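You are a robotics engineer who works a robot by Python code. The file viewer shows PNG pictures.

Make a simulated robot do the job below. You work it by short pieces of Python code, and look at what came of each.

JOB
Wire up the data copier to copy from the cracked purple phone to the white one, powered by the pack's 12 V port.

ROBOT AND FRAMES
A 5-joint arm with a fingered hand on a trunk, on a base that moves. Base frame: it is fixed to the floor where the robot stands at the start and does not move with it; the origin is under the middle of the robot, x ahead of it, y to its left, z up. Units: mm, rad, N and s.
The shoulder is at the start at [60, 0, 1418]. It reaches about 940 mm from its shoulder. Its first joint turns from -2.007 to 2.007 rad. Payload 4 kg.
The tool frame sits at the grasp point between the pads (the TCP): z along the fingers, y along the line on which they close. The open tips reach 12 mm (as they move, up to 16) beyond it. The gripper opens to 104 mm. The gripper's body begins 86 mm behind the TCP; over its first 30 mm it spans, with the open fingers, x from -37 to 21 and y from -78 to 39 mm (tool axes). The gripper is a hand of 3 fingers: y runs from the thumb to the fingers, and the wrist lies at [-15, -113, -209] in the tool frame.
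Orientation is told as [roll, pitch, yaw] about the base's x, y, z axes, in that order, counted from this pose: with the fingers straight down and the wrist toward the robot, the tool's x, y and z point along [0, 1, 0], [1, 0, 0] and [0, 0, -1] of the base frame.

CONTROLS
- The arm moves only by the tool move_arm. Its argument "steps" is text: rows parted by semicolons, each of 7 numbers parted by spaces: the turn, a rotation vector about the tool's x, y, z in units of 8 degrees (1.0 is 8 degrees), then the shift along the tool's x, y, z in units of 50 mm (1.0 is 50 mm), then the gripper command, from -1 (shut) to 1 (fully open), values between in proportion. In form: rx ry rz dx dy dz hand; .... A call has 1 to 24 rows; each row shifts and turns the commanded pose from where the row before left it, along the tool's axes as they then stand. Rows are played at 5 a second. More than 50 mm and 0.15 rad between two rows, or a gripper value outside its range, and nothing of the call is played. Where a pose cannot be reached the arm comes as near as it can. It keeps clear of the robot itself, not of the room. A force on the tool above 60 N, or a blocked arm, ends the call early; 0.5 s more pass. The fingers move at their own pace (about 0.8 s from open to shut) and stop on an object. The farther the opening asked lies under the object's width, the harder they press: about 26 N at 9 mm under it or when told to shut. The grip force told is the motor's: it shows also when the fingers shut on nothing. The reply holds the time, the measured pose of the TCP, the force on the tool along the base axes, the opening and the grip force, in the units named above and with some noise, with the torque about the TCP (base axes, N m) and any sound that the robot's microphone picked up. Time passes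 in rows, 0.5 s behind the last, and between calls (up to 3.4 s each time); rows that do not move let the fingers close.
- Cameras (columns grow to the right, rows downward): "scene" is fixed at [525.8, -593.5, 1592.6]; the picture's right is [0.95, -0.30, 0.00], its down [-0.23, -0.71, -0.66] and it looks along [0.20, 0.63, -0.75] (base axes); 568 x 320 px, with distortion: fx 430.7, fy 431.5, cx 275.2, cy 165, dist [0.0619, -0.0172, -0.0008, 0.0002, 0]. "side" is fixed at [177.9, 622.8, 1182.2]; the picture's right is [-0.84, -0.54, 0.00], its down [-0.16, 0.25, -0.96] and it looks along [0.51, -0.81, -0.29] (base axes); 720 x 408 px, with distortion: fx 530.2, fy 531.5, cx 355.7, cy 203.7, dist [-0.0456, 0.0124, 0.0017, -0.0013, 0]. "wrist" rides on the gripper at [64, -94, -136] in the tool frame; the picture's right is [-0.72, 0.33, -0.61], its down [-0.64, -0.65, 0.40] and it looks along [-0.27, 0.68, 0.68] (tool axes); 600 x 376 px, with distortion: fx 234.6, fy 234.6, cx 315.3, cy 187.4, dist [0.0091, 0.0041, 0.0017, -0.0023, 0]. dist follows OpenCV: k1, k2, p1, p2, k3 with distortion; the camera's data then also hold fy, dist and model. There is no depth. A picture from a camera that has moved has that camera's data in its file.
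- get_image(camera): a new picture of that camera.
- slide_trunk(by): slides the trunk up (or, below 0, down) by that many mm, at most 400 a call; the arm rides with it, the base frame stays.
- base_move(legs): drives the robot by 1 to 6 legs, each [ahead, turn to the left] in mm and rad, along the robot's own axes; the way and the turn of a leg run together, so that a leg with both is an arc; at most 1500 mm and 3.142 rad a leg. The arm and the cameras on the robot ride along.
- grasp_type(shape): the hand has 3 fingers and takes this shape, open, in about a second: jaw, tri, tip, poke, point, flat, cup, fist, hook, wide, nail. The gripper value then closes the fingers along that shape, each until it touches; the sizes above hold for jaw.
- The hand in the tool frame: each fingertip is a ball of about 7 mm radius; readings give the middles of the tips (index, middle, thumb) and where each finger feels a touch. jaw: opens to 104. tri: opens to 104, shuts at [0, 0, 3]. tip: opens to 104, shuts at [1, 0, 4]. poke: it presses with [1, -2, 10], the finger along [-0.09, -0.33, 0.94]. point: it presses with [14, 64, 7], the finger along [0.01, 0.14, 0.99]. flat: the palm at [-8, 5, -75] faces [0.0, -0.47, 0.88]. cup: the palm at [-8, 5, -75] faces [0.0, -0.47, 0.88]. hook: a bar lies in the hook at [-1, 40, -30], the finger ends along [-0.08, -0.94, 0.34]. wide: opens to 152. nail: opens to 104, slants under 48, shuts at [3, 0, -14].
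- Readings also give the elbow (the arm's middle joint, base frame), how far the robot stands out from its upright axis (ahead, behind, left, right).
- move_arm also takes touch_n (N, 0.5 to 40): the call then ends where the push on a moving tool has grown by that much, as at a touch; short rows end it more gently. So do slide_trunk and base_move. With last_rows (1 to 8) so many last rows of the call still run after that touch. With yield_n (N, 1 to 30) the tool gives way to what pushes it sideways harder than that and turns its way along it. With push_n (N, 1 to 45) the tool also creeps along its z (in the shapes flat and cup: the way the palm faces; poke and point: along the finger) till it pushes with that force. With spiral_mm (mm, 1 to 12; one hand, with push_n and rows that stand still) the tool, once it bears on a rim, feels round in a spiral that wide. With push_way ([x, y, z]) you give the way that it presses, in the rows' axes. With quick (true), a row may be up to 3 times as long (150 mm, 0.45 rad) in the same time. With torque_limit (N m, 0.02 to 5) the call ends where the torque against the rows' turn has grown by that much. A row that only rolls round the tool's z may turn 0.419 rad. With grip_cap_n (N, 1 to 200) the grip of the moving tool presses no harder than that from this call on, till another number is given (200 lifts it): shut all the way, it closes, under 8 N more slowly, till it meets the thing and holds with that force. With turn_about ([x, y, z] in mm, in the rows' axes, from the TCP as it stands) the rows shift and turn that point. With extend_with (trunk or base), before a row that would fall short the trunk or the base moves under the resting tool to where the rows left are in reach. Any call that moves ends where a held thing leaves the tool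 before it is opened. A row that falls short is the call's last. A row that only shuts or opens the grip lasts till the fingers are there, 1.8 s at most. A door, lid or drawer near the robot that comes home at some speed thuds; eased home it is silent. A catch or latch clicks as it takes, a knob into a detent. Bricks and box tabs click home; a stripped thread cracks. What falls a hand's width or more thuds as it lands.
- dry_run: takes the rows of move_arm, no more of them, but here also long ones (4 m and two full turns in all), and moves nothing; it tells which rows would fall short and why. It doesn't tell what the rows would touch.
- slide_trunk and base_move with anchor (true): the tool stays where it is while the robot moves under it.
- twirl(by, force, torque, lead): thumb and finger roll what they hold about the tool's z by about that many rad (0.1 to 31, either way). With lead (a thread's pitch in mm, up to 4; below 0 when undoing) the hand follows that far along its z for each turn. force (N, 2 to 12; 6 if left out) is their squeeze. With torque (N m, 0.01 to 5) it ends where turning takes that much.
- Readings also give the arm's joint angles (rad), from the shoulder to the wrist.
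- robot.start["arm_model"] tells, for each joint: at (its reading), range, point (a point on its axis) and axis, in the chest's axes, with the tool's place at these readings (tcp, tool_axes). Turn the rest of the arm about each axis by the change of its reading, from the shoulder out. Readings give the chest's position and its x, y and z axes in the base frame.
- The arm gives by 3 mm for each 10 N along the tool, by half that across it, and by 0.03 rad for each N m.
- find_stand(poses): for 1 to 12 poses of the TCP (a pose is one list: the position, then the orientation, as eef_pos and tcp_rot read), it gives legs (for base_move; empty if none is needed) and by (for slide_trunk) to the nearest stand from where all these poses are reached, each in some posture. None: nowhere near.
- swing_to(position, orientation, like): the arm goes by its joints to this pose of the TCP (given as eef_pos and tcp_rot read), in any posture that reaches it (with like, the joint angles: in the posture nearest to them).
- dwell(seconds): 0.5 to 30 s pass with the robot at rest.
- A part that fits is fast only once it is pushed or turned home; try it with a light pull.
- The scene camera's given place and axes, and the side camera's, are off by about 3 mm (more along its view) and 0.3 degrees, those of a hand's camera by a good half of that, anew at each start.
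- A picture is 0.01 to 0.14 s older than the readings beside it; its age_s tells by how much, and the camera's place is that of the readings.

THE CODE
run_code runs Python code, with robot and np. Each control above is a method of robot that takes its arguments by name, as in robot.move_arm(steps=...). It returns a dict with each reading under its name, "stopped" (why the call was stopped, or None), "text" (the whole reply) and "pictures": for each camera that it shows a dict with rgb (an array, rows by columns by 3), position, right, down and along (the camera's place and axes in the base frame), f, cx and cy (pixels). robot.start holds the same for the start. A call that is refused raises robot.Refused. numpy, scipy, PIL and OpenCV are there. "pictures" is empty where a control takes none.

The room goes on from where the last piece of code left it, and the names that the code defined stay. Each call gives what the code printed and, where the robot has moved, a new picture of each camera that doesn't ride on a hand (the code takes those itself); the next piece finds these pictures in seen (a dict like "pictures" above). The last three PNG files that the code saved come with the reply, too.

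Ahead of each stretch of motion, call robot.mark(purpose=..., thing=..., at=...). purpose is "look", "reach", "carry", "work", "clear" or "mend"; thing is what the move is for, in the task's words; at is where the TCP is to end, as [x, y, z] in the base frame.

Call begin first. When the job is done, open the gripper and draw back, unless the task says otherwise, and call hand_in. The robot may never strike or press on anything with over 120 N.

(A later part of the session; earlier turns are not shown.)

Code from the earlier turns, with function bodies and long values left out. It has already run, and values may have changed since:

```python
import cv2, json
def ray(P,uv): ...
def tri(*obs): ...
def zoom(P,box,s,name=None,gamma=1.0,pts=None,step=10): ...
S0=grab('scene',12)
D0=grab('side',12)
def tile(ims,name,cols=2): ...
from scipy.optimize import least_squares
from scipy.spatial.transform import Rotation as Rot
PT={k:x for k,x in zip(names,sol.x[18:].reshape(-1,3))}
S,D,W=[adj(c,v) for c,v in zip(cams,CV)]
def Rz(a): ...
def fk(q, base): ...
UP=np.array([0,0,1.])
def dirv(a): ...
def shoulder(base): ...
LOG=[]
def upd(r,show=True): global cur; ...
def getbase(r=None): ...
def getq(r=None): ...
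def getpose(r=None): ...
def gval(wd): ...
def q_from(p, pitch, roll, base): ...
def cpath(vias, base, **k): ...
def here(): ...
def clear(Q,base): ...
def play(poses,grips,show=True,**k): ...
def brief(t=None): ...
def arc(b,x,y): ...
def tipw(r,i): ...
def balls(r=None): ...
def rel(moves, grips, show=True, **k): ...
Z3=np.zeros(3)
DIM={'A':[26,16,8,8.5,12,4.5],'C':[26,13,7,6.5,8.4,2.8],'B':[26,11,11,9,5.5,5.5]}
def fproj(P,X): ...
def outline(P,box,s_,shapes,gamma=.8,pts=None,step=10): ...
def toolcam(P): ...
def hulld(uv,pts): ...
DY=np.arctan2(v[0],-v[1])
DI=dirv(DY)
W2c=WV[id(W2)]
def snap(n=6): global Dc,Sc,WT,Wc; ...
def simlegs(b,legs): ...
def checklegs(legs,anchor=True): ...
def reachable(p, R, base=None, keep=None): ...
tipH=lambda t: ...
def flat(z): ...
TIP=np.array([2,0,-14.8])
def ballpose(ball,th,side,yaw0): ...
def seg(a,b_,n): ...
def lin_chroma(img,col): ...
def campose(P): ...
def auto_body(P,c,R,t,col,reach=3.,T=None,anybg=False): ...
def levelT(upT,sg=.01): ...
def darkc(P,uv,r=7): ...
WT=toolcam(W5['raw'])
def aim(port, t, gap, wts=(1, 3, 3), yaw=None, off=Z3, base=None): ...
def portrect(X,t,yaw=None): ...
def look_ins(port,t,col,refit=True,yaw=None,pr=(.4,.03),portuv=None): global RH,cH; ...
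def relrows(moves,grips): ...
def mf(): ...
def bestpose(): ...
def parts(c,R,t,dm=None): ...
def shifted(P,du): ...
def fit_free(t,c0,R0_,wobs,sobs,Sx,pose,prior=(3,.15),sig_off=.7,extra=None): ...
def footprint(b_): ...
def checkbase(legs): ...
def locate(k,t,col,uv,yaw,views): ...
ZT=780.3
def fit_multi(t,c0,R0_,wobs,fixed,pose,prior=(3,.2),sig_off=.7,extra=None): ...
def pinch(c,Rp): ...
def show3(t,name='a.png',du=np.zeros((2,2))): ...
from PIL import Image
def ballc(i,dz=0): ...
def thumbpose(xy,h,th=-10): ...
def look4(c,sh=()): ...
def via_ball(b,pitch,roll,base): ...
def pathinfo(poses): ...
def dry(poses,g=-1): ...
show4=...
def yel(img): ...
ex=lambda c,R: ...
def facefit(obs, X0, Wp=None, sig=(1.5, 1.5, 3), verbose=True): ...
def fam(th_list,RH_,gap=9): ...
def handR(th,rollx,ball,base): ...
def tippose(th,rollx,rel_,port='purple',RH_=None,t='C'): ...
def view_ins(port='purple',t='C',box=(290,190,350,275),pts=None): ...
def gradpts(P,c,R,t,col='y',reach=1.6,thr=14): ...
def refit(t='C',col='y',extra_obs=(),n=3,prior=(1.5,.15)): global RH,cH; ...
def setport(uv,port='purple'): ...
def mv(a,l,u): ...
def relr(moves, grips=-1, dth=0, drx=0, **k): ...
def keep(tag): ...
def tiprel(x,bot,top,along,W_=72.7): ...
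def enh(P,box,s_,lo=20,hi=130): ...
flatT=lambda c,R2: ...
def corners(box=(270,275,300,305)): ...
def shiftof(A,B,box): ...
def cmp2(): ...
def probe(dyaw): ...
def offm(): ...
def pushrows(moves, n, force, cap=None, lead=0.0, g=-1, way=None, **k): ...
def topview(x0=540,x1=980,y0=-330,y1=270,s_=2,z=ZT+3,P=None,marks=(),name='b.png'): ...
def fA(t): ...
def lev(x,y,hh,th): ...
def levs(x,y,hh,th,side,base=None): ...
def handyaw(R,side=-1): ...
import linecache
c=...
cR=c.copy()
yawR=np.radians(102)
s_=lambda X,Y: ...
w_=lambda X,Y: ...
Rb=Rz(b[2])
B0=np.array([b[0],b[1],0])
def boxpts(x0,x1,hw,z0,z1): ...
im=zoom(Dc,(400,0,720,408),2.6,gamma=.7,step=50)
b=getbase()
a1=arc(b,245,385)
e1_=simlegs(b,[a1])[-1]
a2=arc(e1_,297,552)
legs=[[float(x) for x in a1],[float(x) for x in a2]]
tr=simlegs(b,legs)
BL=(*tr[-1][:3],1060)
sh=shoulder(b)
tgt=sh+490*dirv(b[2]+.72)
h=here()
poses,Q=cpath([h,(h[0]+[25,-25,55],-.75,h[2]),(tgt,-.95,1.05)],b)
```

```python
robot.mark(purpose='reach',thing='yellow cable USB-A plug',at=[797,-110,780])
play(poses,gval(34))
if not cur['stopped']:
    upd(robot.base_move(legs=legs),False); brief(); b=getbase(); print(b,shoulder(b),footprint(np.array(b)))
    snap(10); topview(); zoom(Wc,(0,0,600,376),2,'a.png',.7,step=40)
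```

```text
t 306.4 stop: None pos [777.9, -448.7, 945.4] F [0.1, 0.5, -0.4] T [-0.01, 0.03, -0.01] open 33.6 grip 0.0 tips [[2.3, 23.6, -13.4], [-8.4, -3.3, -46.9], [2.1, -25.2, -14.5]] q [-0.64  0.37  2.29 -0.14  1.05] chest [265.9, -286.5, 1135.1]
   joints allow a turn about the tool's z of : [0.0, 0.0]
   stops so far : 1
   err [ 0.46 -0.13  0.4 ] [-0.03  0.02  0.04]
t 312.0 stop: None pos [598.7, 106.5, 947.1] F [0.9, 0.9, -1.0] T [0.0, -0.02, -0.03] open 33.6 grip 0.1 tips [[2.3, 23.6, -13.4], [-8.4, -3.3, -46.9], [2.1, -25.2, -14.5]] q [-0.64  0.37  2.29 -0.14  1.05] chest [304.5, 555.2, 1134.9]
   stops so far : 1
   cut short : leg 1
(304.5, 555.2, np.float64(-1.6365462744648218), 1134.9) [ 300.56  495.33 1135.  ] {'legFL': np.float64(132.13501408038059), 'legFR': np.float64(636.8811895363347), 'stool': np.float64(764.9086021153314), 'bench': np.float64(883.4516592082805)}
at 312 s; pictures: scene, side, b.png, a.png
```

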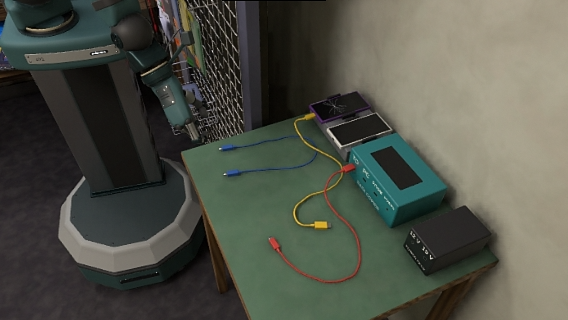

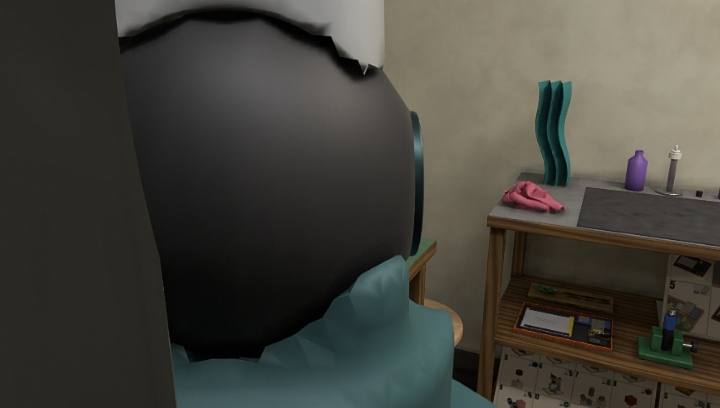

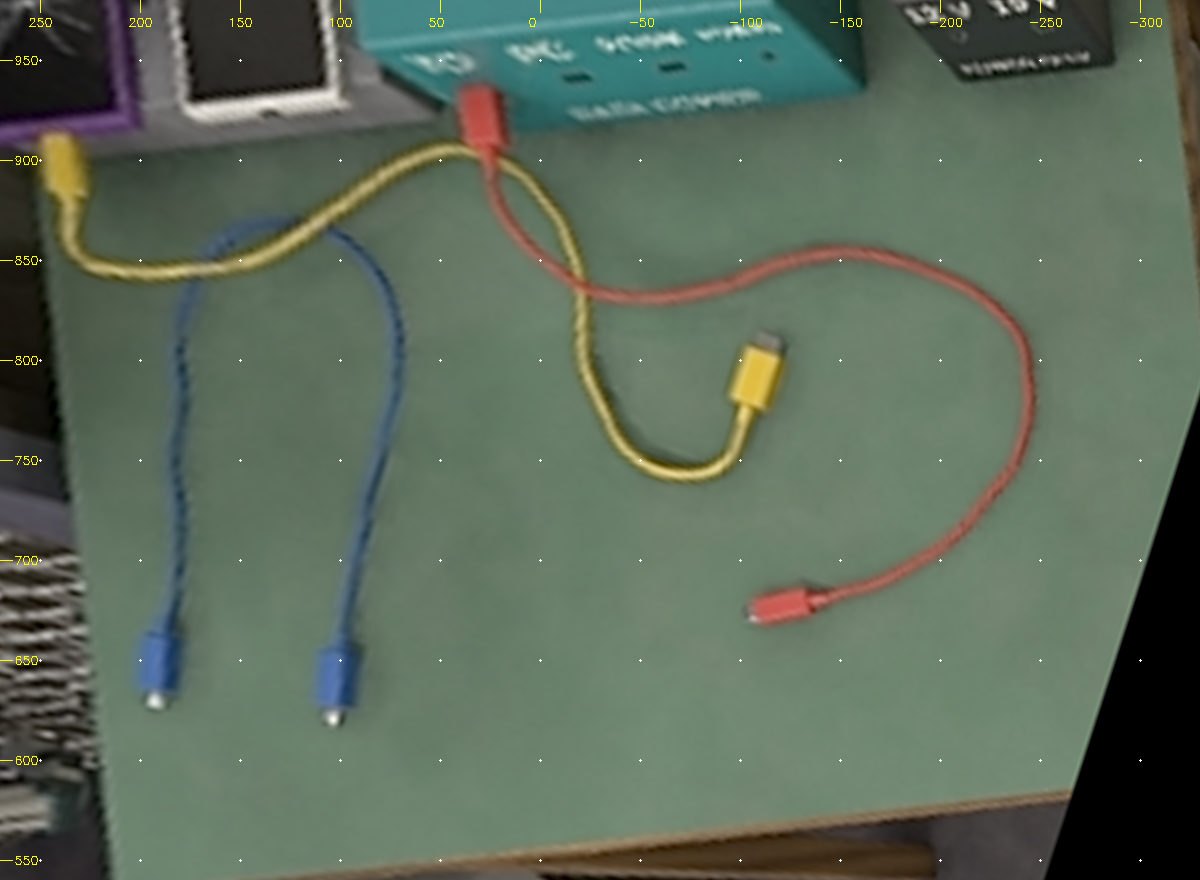

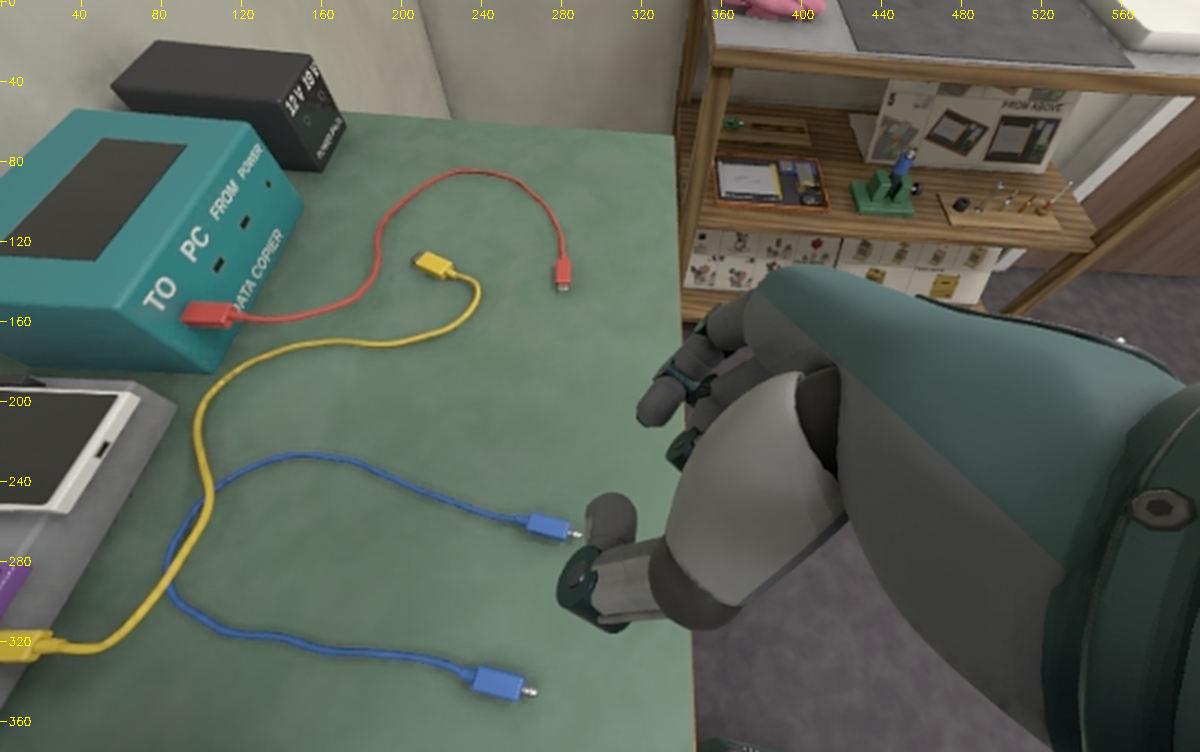

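```python
print(cur['text'])
cA,yawA=locate('yA','A','y',(320.5,224),-18,[Sc,Wc]); Ra=Rz(yawA)
for r_ in LOG:
    if 62<r_['time']<104:
        p,R=getpose(r_); print(r_['time'],(p+R@TIP).round(1),'q',np.round(getq(r_),2),'yaw',round(handyaw(R),1),'th',round(np.degrees(np.arccos(-R[2,2])),1),'open',r_['opening'],'grip',r_['grip_force'],'F',r_.get('mean force',r_['contact_force']),(r_['stopped'] or '')[:30],r_.get('touch'))
```

```text
time: 312.0
eef_pos: [598.7, 106.5, 947.1]
tcp_rot: [0.55, 0.258, -1.792]
contact_force: [0.9, 0.9, -1.0]
torque: [0.0, -0.02, -0.03]
opening: 33.6
grip_force: 0.1
shape: nail
fingertips: [[2.3, 23.6, -13.4], [-8.4, -3.3, -46.9], [2.1, -25.2, -14.5]]
joint angles: [-0.642, 0.372, 0.0, 2.29, 0.0, -0.143, 1.049]
elbow: [384.0, 364.1, 1434.1]
trunk travel left (down, up): [-648.0, 342.0]
robot x, y, heading: [302.5, 555.7, -1.633]
stands out: [498.0, 286.0, 333.0, 326.0]
chest position: [304.5, 555.2, 1134.9]
chest axes: [[-0.0657, -0.9978, 0.0004], [0.9978, -0.0657, -0.0002], [0.0002, 0.0004, 1.0]]
stops so far: 1
cut short: leg 1
fit [ 0.63  0.71 -0.11] [ 0.   -0.   -0.36] sd [0.35 0.25 0.14] [0.17 0.17 1.58] rms 0.52
fit [-0.07 -0.01  0.  ] [ 0.    0.   -0.22] sd [0.34 0.26 0.14] [0.17 0.17 1.54] rms 0.49
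fit [-0.01  0.   -0.  ] [ 0.    0.   -0.05] sd [0.34 0.26 0.14] [0.17 0.17 1.54] rms 0.49
yA [ 790.72 -108.98  784.29] -18.62821124113408 [20, 29]
63.0 [681.2  12.6 880.2] q [ 1.37  1.05  0.97  1.12 -1.18] yaw 101.2 th 37.2 open 7.1 grip 7.1 F [0.2, -0.7, 0.4]  [[-3.4, 5.8, 9.3], None, [-3.1, -11.0, 10.5]]
67.5 [835.2  30.5 832.8] q [ 1.24  0.97  1.56 -0.25  0.86] yaw 3.4 th 35.0 open 7.1 grip 7.1 F [0.1, 0.5, -0.2]  [[-3.5, 5.4, 9.0], None, [-5.5, -10.8, 9.6]]
69.4 [835.5  31.8 812. ] q [ 1.24  1.02  1.54 -0.28  0.86] yaw 3.4 th 35.0 open 0.1 grip 7.2 F [0.0, 0.1, 0.8] stopped in row 7: the force on None
70.3 [835.4  31.9 811.8] q [ 1.24  1.02  1.54 -0.28  0.86] yaw 3.4 th 35.0 open 99.4 grip 0.0 F [0.4, -0.3, -0.8]  None
74.4 [835.5  31.8 811.9] q [ 1.24  1.02  1.54 -0.28  0.86] yaw 3.4 th 35.0 open 29.1 grip 0.0 F [0.07, 0.07, 0.05]  None
77.3 [844.8  34.6 793.5] q [ 1.22  1.07  1.48 -0.25  0.83] yaw 5.4 th 33.2 open 29.6 grip 0.1 F [-0.3, 0.6, -0.4]  None
78.6 [846.5  34.7 789.5] q [ 1.22  1.09  1.47 -0.25  0.83] yaw 5.4 th 33.2 open 30.2 grip 0.0 F [-0.48, 0.15, 1.4]  None
80.8 [845.4  33.3 788.6] q [ 1.22  1.08  1.48 -0.26  0.83] yaw 5.5 th 33.2 open 9.8 grip 4.5 F [-0.56, 2.22, 3.67]  [[-0.2, 5.0, -8.6], None, [2.0, -12.9, -10.4]]
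82.2 [843.6  33.1 827.7] q [ 1.22  0.99  1.52 -0.21  0.83] yaw 5.1 th 33.2 open 10.4 grip 2.8 F [-0.2, 0.3, 0.5]  [[1.8, 4.6, -12.0], None, [3.3, -12.2, -11.1]]
83.4 [880.8  -9.4 828.9] q [ 1.23  1.12  1.31 -0.24  0.86] yaw 3.8 th 38.6 open 10.4 grip 2.8 F [-0.3, 0.2, -0.1]  [[2.1, 4.7, -11.9], None, [1.9, -12.0, -11.3]]
85.7 [889.2  -9.5 828.9] q [ 1.22  1.14  1.27 -0.23  0.87] yaw 4.2 th 38.8 open 10.4 grip 3.2 F [0.4, 0.0, -0.1] stopped in row 9: the force on [[2.4, 5.6, -12.2], None, [1.4, -11.2, -11.6]]
87.1 [889.5  -8.2 827.9] q [ 1.22  1.14  1.27 -0.23  0.87] yaw 4.3 th 38.8 open 8.0 grip 12.1 F [-4.3, 1.85, -0.14]  [[-0.2, 5.5, -9.1], None, [1.9, -12.0, -9.2]]
88.7 [891.5  -6.9 827.7] q [ 1.21  1.14  1.27 -0.22  0.87] yaw 4.2 th 38.9 open 7.9 grip 16.2 F [-6.3, 0.24, -0.31]  [[1.1, 5.8, -10.2], None, [1.1, -10.6, -8.5]]
89.6 [891.4  -8.6 828.9] q [ 1.21  1.14  1.27 -0.22  0.87] yaw 4.2 th 38.9 open 7.9 grip 22.5 F [-12.8, 0.4, 0.3]  [[1.1, 5.5, -10.1], None, [2.1, -11.0, -7.9]]
91.9 [890.8  -4.6 830.8] q [ 1.21  1.13  1.29 -0.24  0.86] yaw 4.6 th 38.8 open 8.5 grip 7.0 F [-1.73, -1.58, -0.4]  [[1.3, 5.8, -10.4], None, [2.1, -12.5, -11.0]]
93.8 [894.2  -4.3 828.6] q [ 1.21  1.14  1.27 -0.23  0.86] yaw 4.9 th 38.8 open 8.7 grip 17.7 F [-9.7, -2.78, -0.68]  [[3.1, 7.5, -11.0], None, [1.7, -10.6, -11.8]]
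96.0 [898.7  -3.4 829.3] q [ 1.2   1.15  1.25 -0.22  0.86] yaw 5.1 th 38.9 open 8.2 grip 23.7 F [-13.5, -2.22, -0.34]  [[0.5, 6.2, -9.6], None, [0.9, -10.2, -10.7]]
96.9 [898.1  -4.5 829.4] q [ 1.21  1.14  1.27 -0.22  0.85] yaw 5.3 th 38.6 open 8.3 grip 12.9 F [-3.6, -5.4, -1.1]  [[5.1, 6.7, -11.1], None, [3.2, -10.1, -12.9]]
98.3 [894.5  -6.  828.9] q [ 1.21  1.14  1.27 -0.22  0.85] yaw 5.1 th 38.3 open 7.8 grip 11.9 F [2.86, -1.38, -1.57]  [[9.4, 6.0, -9.3], None, [5.4, -10.6, -13.3]]
99.9 [895.   -5.6 828.9] q [ 1.21  1.14  1.27 -0.22  0.85] yaw 5.2 th 38.4 open 32.4 grip 0.1 F [0.35, -0.6, -0.07]  None
103.3 [697.7  -8.8 900.7] q [ 1.39  1.19  0.65  1.3  -0.5 ] yaw 60.4 th 37.1 open 32.4 grip 0.0 F [-0.1, 0.6, -0.3]  None
at 312 s; pictures: a.png
```

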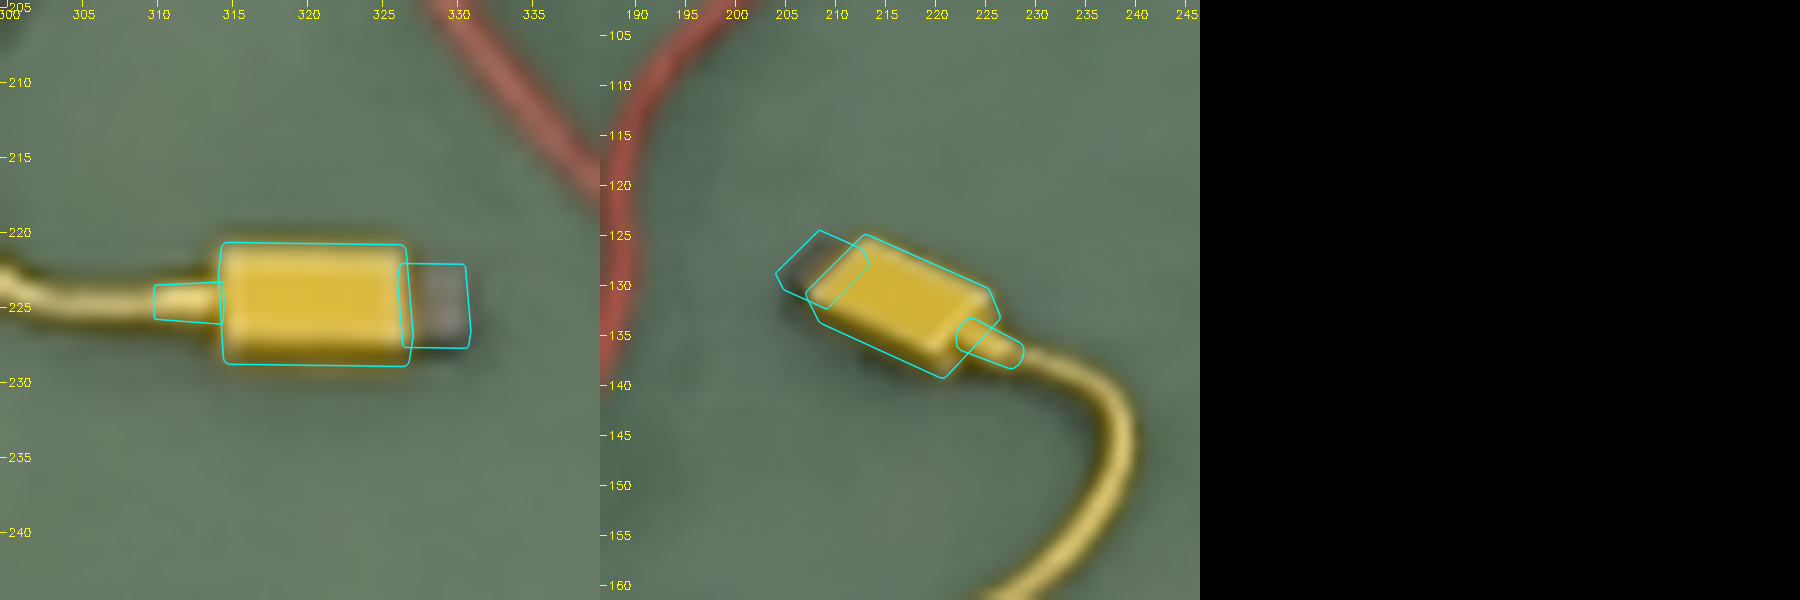

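```python
upd(robot.slide_trunk(by=-72),False); base=getbase(); print(base)
TH=36
bt=cA+Ra@[-3.5,0,0]
v1=levs(bt[0],bt[1],8.7+12,TH,-1); h=here()
poses,Q=cpath([h,(h[0]*.3+v1[0]*.7+[0,0,15],h[1]*.3+v1[1]*.7,h[2]*.3+v1[2]*.7),v1],base,vmax=40)
print(len(poses),clear(Q,base),Q[-1],handyaw(poses[-1][1]))
if dry(poses+[(poses[-1][0]-[0,0,14],poses[-1][1])]):
    play(poses+[poses[-1]],gval(34))
    snap(10); cA,yawA=locate('yA','A','y',(320.5,224),-18,[Sc,Wc]); Ra=Rz(yawA)
    print(balls(),Ra.T@(tipw(cur,2)-cA),Ra.T@(tipw(cur,0)-cA)); look4(cA,parts(cA,Ra,'A'))
```

```text
(304.3, 554.8, np.float64(-1.6366460616591474), 1062.8)
9 (137, 'lim', array([1.25, 0.73, 0.34, 1.86, 1.97])) [-0.71  1.15  1.19 -0.07  0.88] -1.3344365758273395
dry ok
t 315.8 stop: None pos [794.4, -108.2, 786.0] F [0.8, -0.2, 0.6] T [0.01, -0.04, 0.02] open 33.6 grip 0.0 tips [[2.3, 23.6, -13.4], [-8.4, -3.3, -46.9], [2.1, -25.2, -14.5]] q [-0.7   1.16  1.18 -0.05  0.88] chest [304.4, 554.8, 1062.8]
   joints allow a turn about the tool's z of : [0.0, 0.0]
   stops so far : 1
   err [-0.08 -0.17 -1.85] [ 0.29  0.24 -0.05]
fit [-0.97 -0.01  0.09] [-0.01 -0.02 -0.93] sd [0.11 0.14 0.14] [0.17 0.17 0.58] rms 0.86
fit [-0.21  0.17  0.06] [ 0.   -0.01 -0.46] sd [0.12 0.13 0.14] [0.17 0.17 0.57] rms 0.93
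fit [ 0.05 -0.1  -0.01] [0.   0.01 0.82] sd [0.12 0.14 0.14] [0.17 0.17 0.61] rms 0.91
yA [ 789.04 -109.62  784.54] -18.576197142249654 [7, 49]
[ 788.05 -107.31  798.61] [-9.26 25.06 14.58] [  5.93 -21.31  13.56]
at 316 s; pictures: scene, side, a.png
```

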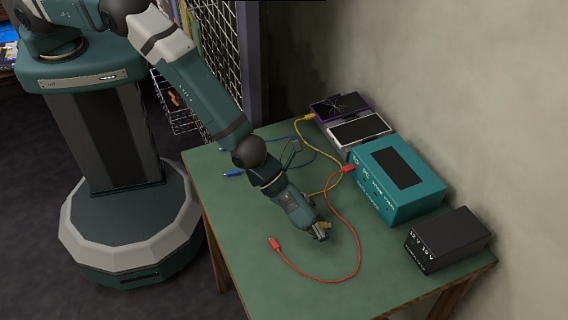

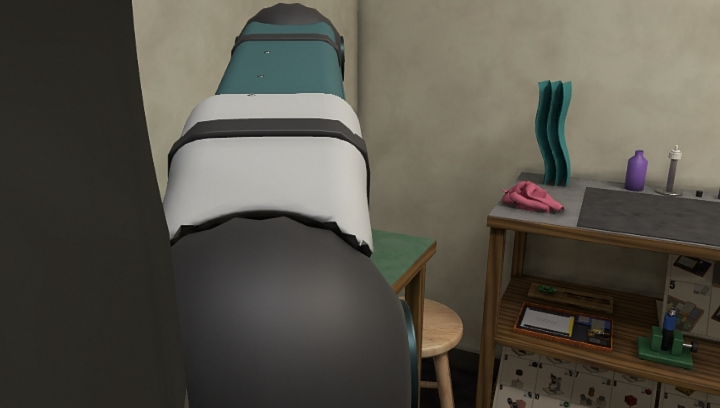

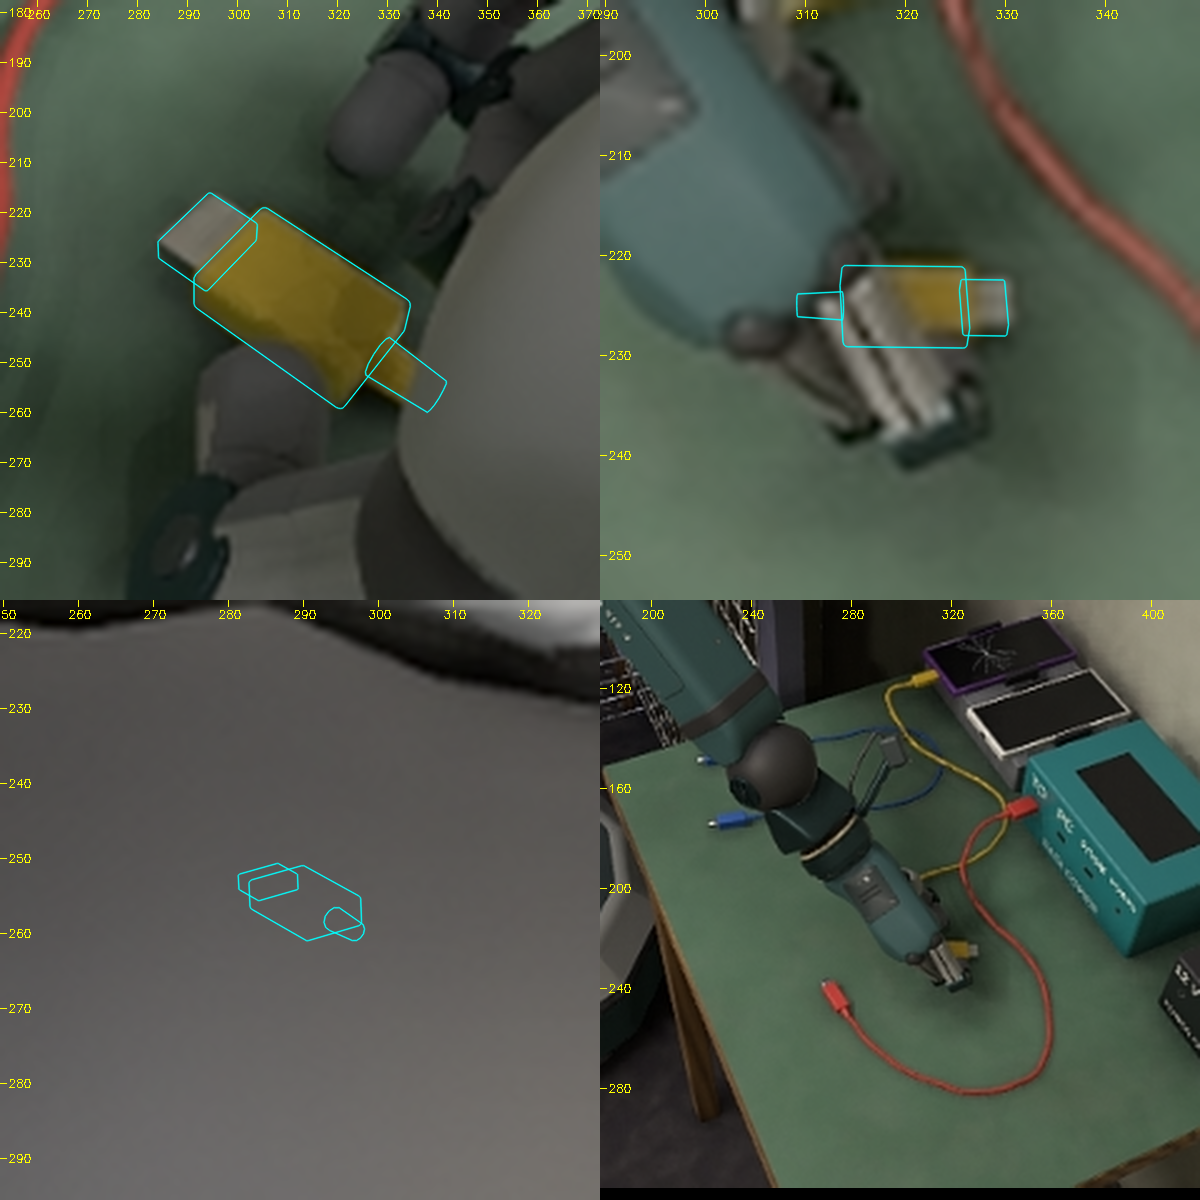

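```python
dxy=Ra@[-2.2,-1.0,0]; dz_=balls()[2]-(ZT+8.2)-2.2
rel([dxy*.7+[0,0,-dz_*.6],dxy*.3+[0,0,-dz_*.4]],gval(34),show=False)
rel([Z3]*4,gval(34),push_n=3,push_way=-UP)
print([tipw(cur,i).round(1) for i in range(3)])
if cur.get('touch') or cur['contact_force'][2]>1.2:
    rel([Z3]*7,-1,push_n=3,push_way=-UP,grip_cap_n=8)
    snap(8); print([tipw(cur,i).round(1) for i in range(3)])
    p,R=getpose(); ft=np.array(cur['fingertips']); mid=(ft[0]+ft[2])/2
    Rw=Rz(np.radians(0)); cw=p+R@mid+Rw@[4,0,-3.]; cH=R.T@(cw-p); RH=R.T@Rw
    pts=refit('A','y',prior=(3,.3),n=4); print(np.degrees(Rot.from_matrix(R@RH).as_euler('ZYX')), p+R@cH); show4('A')
```

```text
t 317.7 stop: None pos [792.1, -110.2, 777.0] F [0.1, -0.8, 2.8] T [-0.03, 0.03, -0.02] open 33.6 grip 0.1 tips [[2.3, 23.6, -13.4], [-8.4, -3.3, -46.9], [2.1, -25.2, -14.5]] q [-0.7   1.18  1.16 -0.07  0.88] chest [304.1, 555.1, 1062.9]
   mean force : [0.07, -0.23, 1.11]
   touch : [[-3.5, 18.6, -8.3], None, [-1.2, -27.6, -7.3]]
   joints allow a turn about the tool's z of : [0.0, 0.0]
   stops so far : 1
[array([ 785.5, -133.7,  789.2]), array([ 757.9, -106.1,  810.1]), array([786. , -84.9, 790. ])]
t 319.6 stop: None pos [792.4, -109.4, 774.4] F [-0.4, 0.9, 2.8] T [0.0, -0.01, -0.04] open 13.3 grip 8.0 tips [[2.9, 13.6, -13.8], [-8.2, -3.8, -53.6], [3.5, -14.7, -14.4]] q [-0.7   1.18  1.17 -0.07  0.88] chest [304.2, 555.2, 1062.8]
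   mean force : [-0.03, -0.01, 2.86]
   touch : [[3.3, 8.1, -7.8], None, [0.6, -11.0, -14.0]]
   joints allow a turn about the tool's z of : [0.0, 0.0]
   stops so far : 1
[array([ 786.3, -122.9,  787.3]), array([ 754.5, -104.7,  813.1]), array([787.2, -94.6, 788.2])]
fit [-0.97  1.12  0.99] [-3.2  -7.25 -2.08] sd [0.31 0.49 0.69] [5.11 1.86 1.21] rms 0.74
fit [-0.73  0.8   0.44] [ 1.63  6.2  -6.19] sd [0.26 0.43 0.62] [3.16 1.97 1.13] rms 0.57
fit [-0.24  0.32  0.55] [-4.38  2.25 -1.56] sd [0.24 0.39 0.52] [3.1  1.84 1.06] rms 0.55
fit [-0.    0.01 -0.04] [ 1.66 -0.71  0.41] sd [0.24 0.39 0.54] [3.18 1.87 1.07] rms 0.56
cH [ 2.75  1.61 -7.37] pinch in plug frame [-3.85  1.25  5.8 ] 59
[-9.53  0.16 -3.69] [ 790.27 -110.97  781.99]
at 320 s; pictures: scene, side, a.png
```

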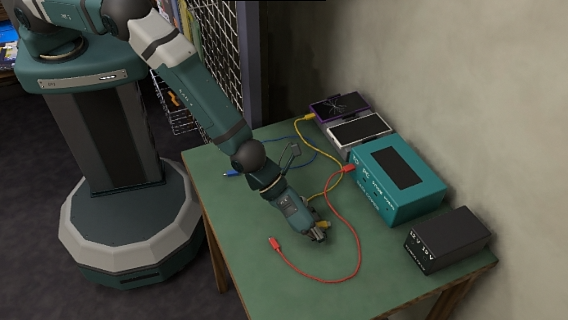

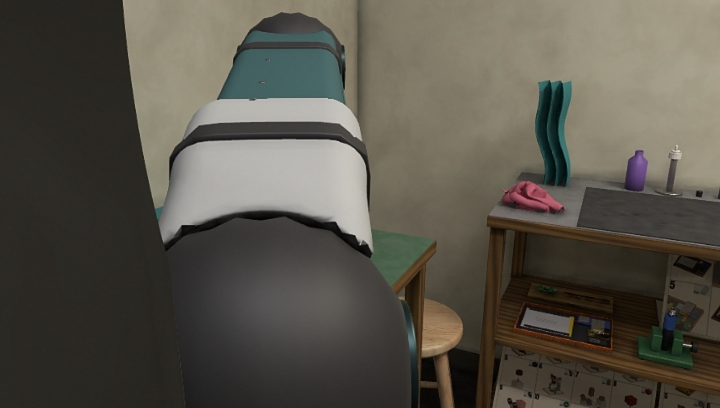

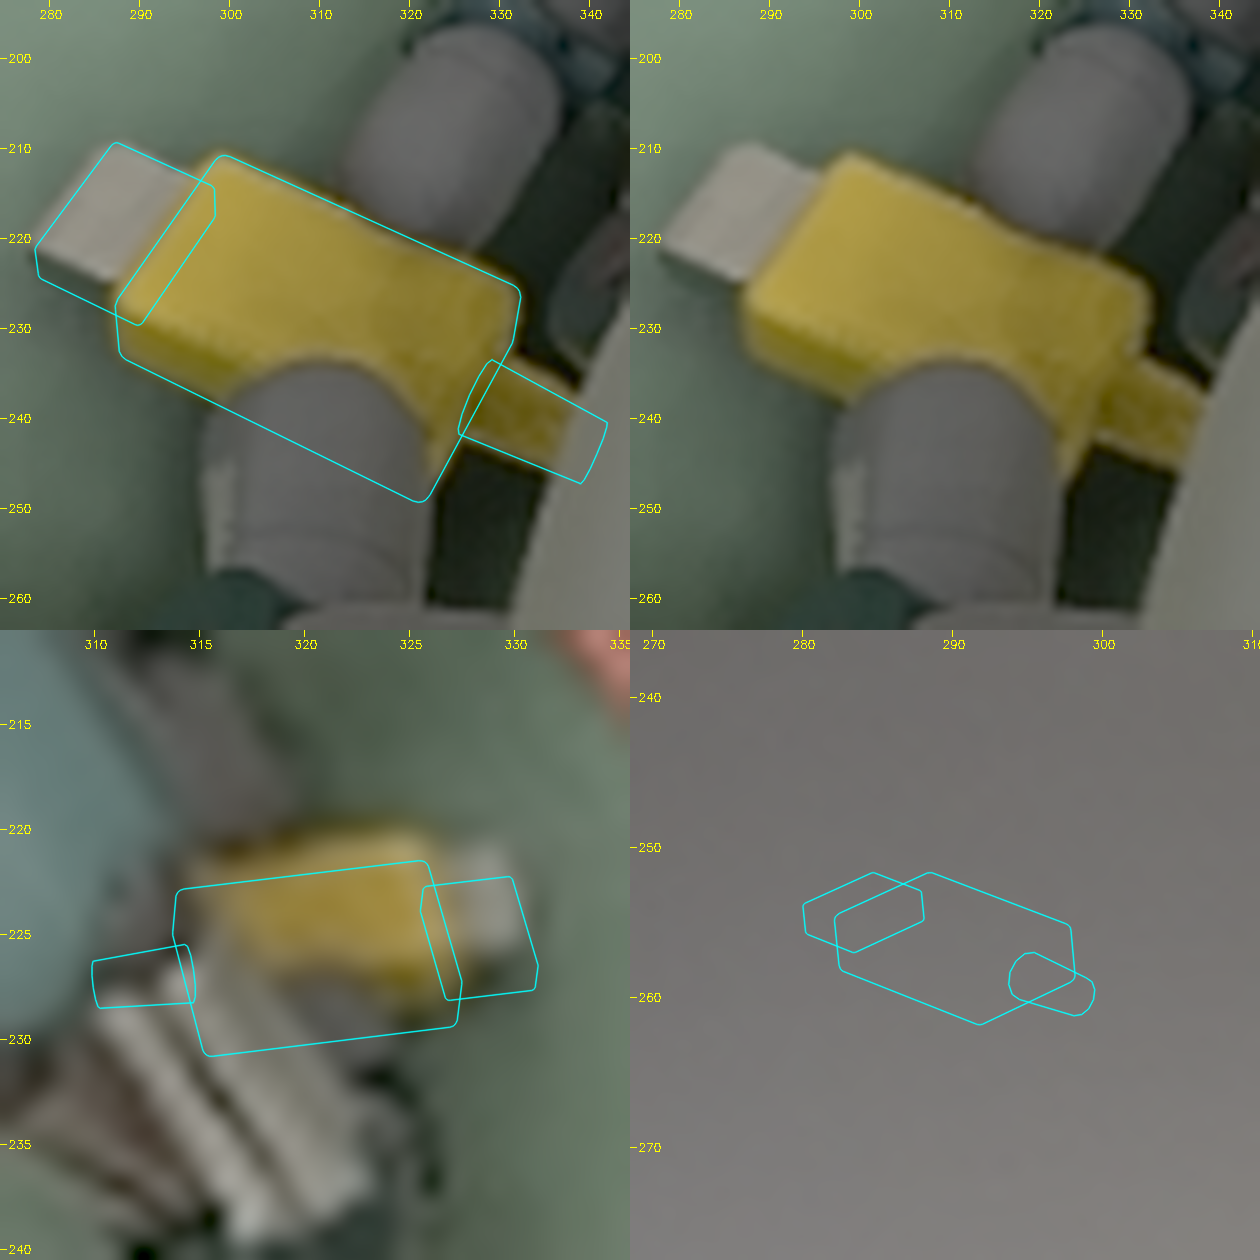

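```python
base=getbase(); p,R=getpose(); b0=p+R@TIP
bt=PT['FROM']-48*DI
vias=[here(),levs(b0[0]+1,b0[1],20,36,-1),levs(b0[0]+22,b0[1]+1,42,37,-1),levs(bt[0],bt[1],48,38,-1)]
poses,Q=cpath(vias,base,vmax=13); print(len(poses),Q[-1],handyaw(poses[-1][1]))
if dry(poses):
    robot.mark(purpose='carry',thing='yellow cable USB-A plug',at=(PT['FROM']-18*DI-[0,0,8]).round().tolist())
    play(poses+[poses[-1]],-1,grip_cap_n=8)
    snap(12); pts=refit('A','y',prior=(2,.2),n=3); p,R=getpose(); print(np.degrees(Rot.from_matrix(R@RH).as_euler('ZYX')), p+R@cH)
    view_ins('FROM','A',box=(240,170,340,260))
```

```text
10 [-0.8   1.27  0.86  0.12  0.91] 2.784138634069648
dry ok
t 321.9 stop: None pos [885.3, -98.8, 814.3] F [0.3, 0.8, 0.7] T [0.0, 0.02, 0.03] open 13.3 grip 3.0 tips [[2.8, 12.9, -14.0], [-8.0, -3.2, -55.0], [2.4, -16.2, -16.6]] q [-0.8   1.27  0.87  0.11  0.92] chest [304.5, 554.8, 1062.8]
   touch : [[3.0, 8.4, -13.8], None, [2.1, -10.7, -15.0]]
   joints allow a turn about the tool's z of : [0.0, 0.0]
   stops so far : 1
   err [ 0.23 -1.07 -1.11] [-0.09 -0.45 -0.05]
fit [-0.56 -0.09  0.91] [-7.12  5.67 -0.3 ] sd [0.29 0.47 0.61] [2.31 2.03 1.05] rms 0.73
fit [-0.12  0.05  0.15] [-0.56 -1.71  0.22] sd [0.28 0.46 0.6 ] [2.47 2.24 0.99] rms 0.54
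fit [-0.08  0.21  0.31] [-0.82  0.17  0.03] sd [0.29 0.47 0.61] [2.39 2.27 0.96] rms 0.62
cH [ 1.99  1.78 -6.  ] pinch in plug frame [-5.97  1.    7.87] 55
[ -5.81   1.64 -12.02] [ 883.21 -100.67  820.24]
plug ypr [-12.2   1.6 -12. ] tip [-20.6  -8.   -5.2]
at 322 s; pictures: scene, side, b.png
```

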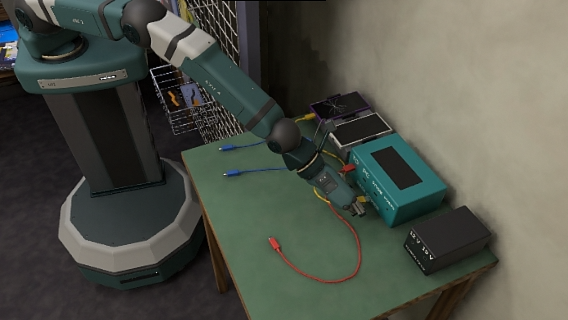

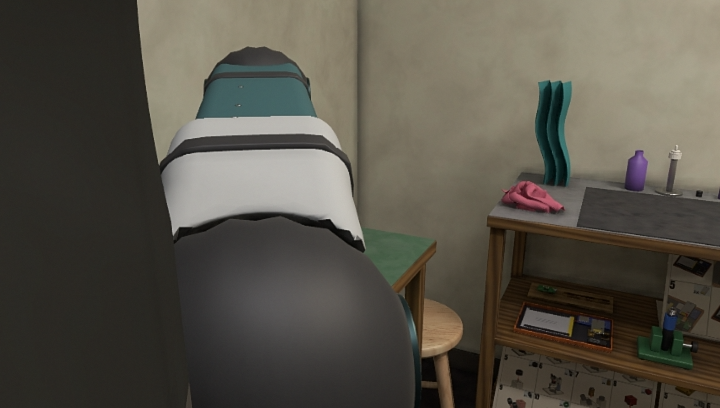

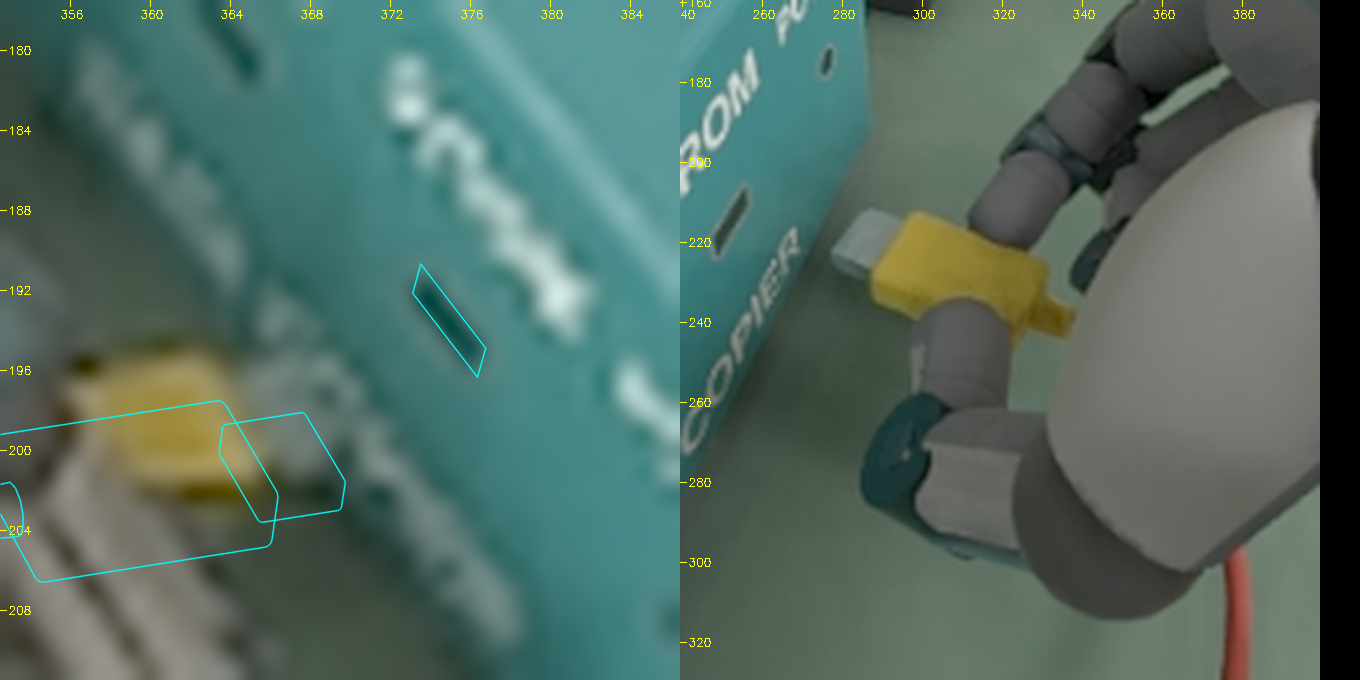

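```python
snap(24)
tile([zoom(WT,(270,200,345,255),16,gamma=.7,step=5)],'a.png',1)
tile([zoom(Sc,(345,185,385,213),15,gamma=.7,step=2),zoom(WT,(238,198,268,232),15,gamma=.7,step=2)],'b.png',2)
```

```text
at 322 s; pictures: a.png, b.png
```

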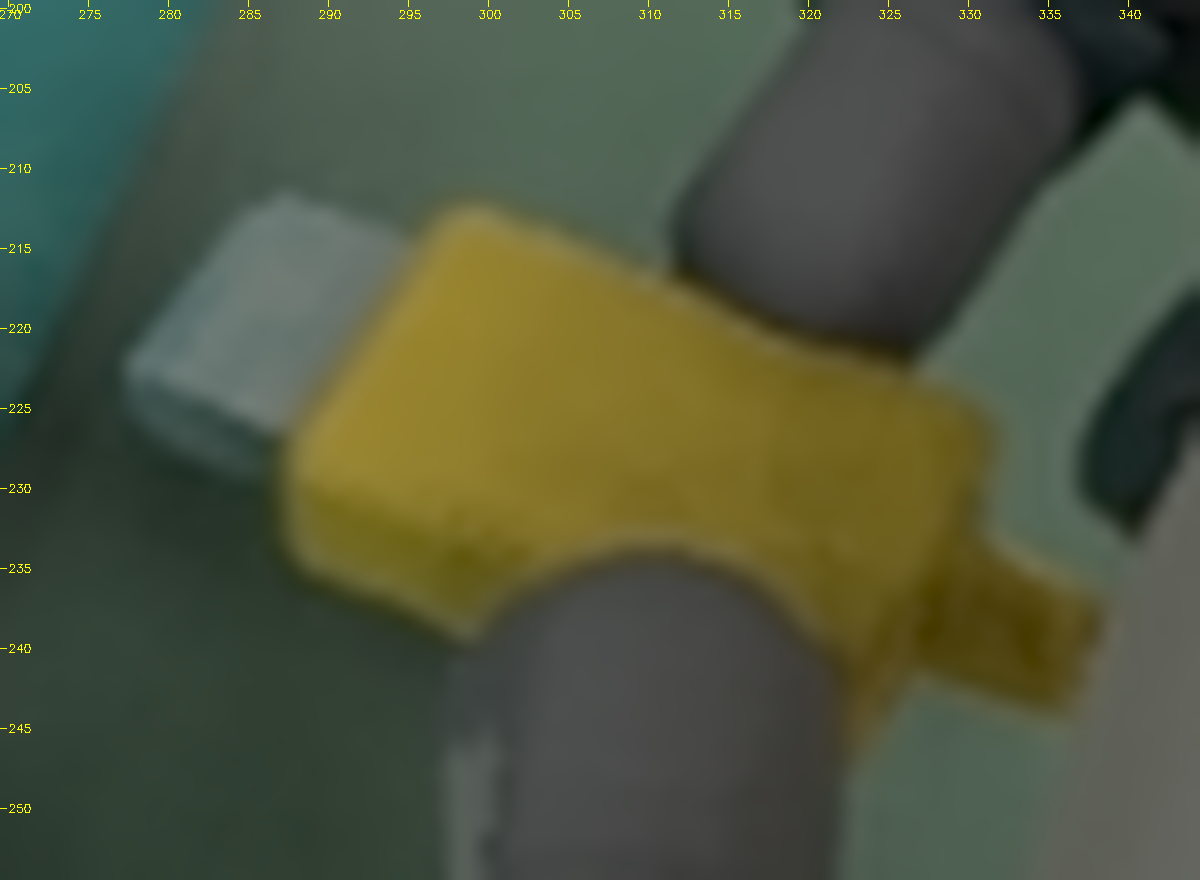

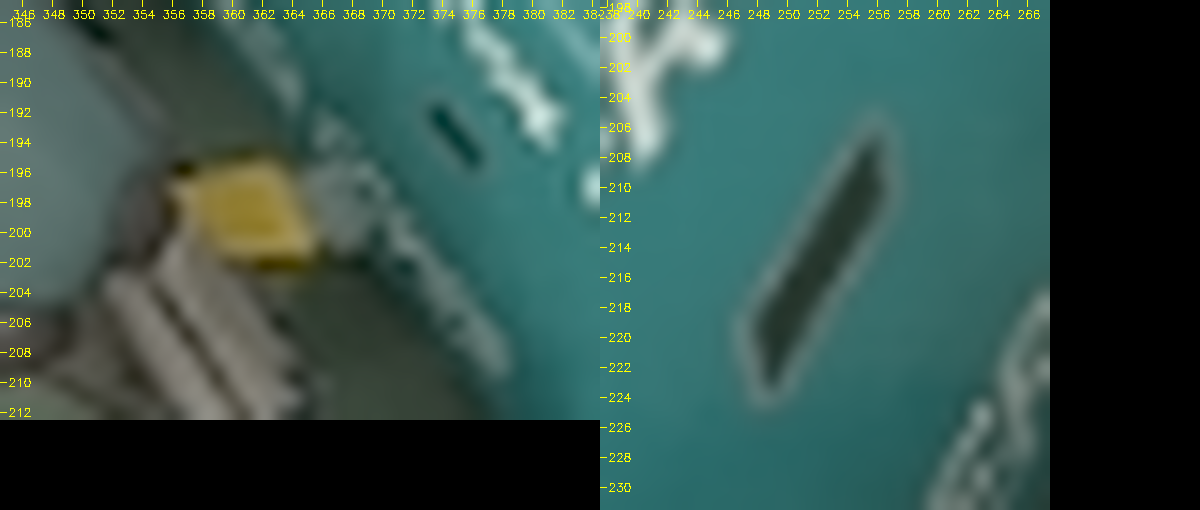

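```python
p,R=getpose()
uP=np.array([252.2,215.0]); uS=np.array([374.9,193.6])
o1,d1=ray(WT,uP); o1=p+R@o1; d1=R@d1; o2,d2=ray(Sc,uS)
t_=np.linalg.lstsq(np.array([d1,-d2]).T,o2-o1,rcond=None)[0]; Xw=o1+t_[0]*d1; Xs=o2+t_[1]*d2; print('port wrist',Xw,'scene',Xs,PT['FROM'])
def fitA(wpts,spts,c0,R0_,dms,use_outline=None,sdim=.4):
    def f(x):
        c=c0+x[:3]; Rr_=R0_@Rot.from_rotvec(x[3:6]).as_matrix(); L,Wd,H,l,w_,h=dm=np.array(dms)+x[6:12]
        K={'mTR':[L/2+l,-w_/2,h/2],'mTL':[L/2+l,w_/2,h/2],'mBL':[L/2+l,w_/2,-h/2],'bTR':[L/2-.2,-Wd/2+.2,H/2-.2],'bTL':[L/2-.2,Wd/2-.2,H/2-.2],'bBL':[L/2-.2,Wd/2-.2,-H/2+.2],'rTR':[-L/2+.2,-Wd/2+.2,H/2-.2]}
        r=list(x[:3]/6)+list(x[3:6]/.3)+list(x[6:12]/np.array([1,.5,.3,.6,.2,.2])*(.4/sdim))
        for k,uv in wpts.items(): r+=list((fproj(WT,(c+Rr_@K[k])[None])[0]-uv)/.6)
        for k,uv in spts.items(): r+=list((fproj(Sc,(p+R@(c+Rr_@K[k])+Xs-Xw)[None])[0]-uv)/.5)
        if use_outline is not None: r+=list(hulld(fproj(WT,parts(c,Rr_,'A',dm)[0]),use_outline)/.9)
        return np.array(r)
    so=least_squares(f,np.zeros(12),diff_step=None,x_scale=np.r_[1,1,1,.05,.05,.05,np.ones(6)*.3]); x=so.x; sd=np.sqrt(np.diag(np.linalg.inv(so.jac.T@so.jac)))
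    c=c0+x[:3]; Rr_=R0_@Rot.from_rotvec(x[3:6]).as_matrix(); dm=np.array(dms)+x[6:]
    print('ypr',np.degrees(Rot.from_matrix(Rz(DY).T@R@Rr_).as_euler('ZYX')).round(1),'sd',np.degrees(sd[3:6]).round(1),sd[:3].round(1),'dims',dm.round(1),'cH',c.round(1),'tip',(Rz(DY).T@(p+R@(c+Rr_@[dm[0]/2+dm[3],0,0])-Xw)).round(1),'rms',np.sqrt((so.fun**2).mean()).round(2))
    return c,Rr_,dm
wp={'mTR':(286.8,211.3),'mTL':(277.0,222.2),'mBL':(277.8,225.8),'bTR':(298,211.5),'bTL':(287,227.5),'bBL':(287.8,234.5),'rTR':(332,225.5)}
sp_={'bTL':(363,194.8),'bTR':(365.7,200.8),'mTL':(367.7,195),'mTR':(370,199.5)}
c1,R1,dm1=fitA(wp,sp_,cH,RH,DIM['A']); c2,R2,dm2=fitA(wp,sp_,cH,RH,DIM['A'],pts)
ft=np.array(cur['fingertips']); print('balls in plug frame',R2.T@(ft[0]-c2),R2.T@(ft[2]-c2),[R2.T@(np.array(cur['touch'][i])-c2) for i in(0,2)])
tile([outline(WT,(270,200,345,255),9,parts(c2,R2,'A',dm2),gamma=.7,step=5),outline(Sc,(345,185,385,213),16,[X@R.T+p+Xs-Xw for X in parts(c2,R2,'A',dm2)],gamma=.7,step=2)],'a.png',2)
```

```text
port wrist [925.17 -93.33 825.62] scene [924.75 -93.35 825.39] [925.24 -92.74 824.8 ]
ypr [-10.7   0.    1.8] sd [2.5 2.4 1.4] [0.4 0.6 0.8] dims [27.1 16.6  8.2  8.9 12.3  4.5] cH [  4.   -0.8 -10. ] tip [-21.2  -4.1  -1. ] rms 0.71
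ypr [-11.1   0.6   1.3] sd [1.6 1.6 0.9] [0.4 0.5 0.7] dims [27.1 16.5  8.2  8.9 12.2  4.5] cH [  4.   -1.  -10.1] tip [-21.2  -4.1  -1.1] rms 0.59
balls in plug frame [ -1.59 -14.13   2.6 ] [-7.28 14.52  3.6 ] [array([-1.89, -9.63,  2.46]), array([-5.8 ,  9.13,  2.32])]
at 322 s; pictures: a.png
```

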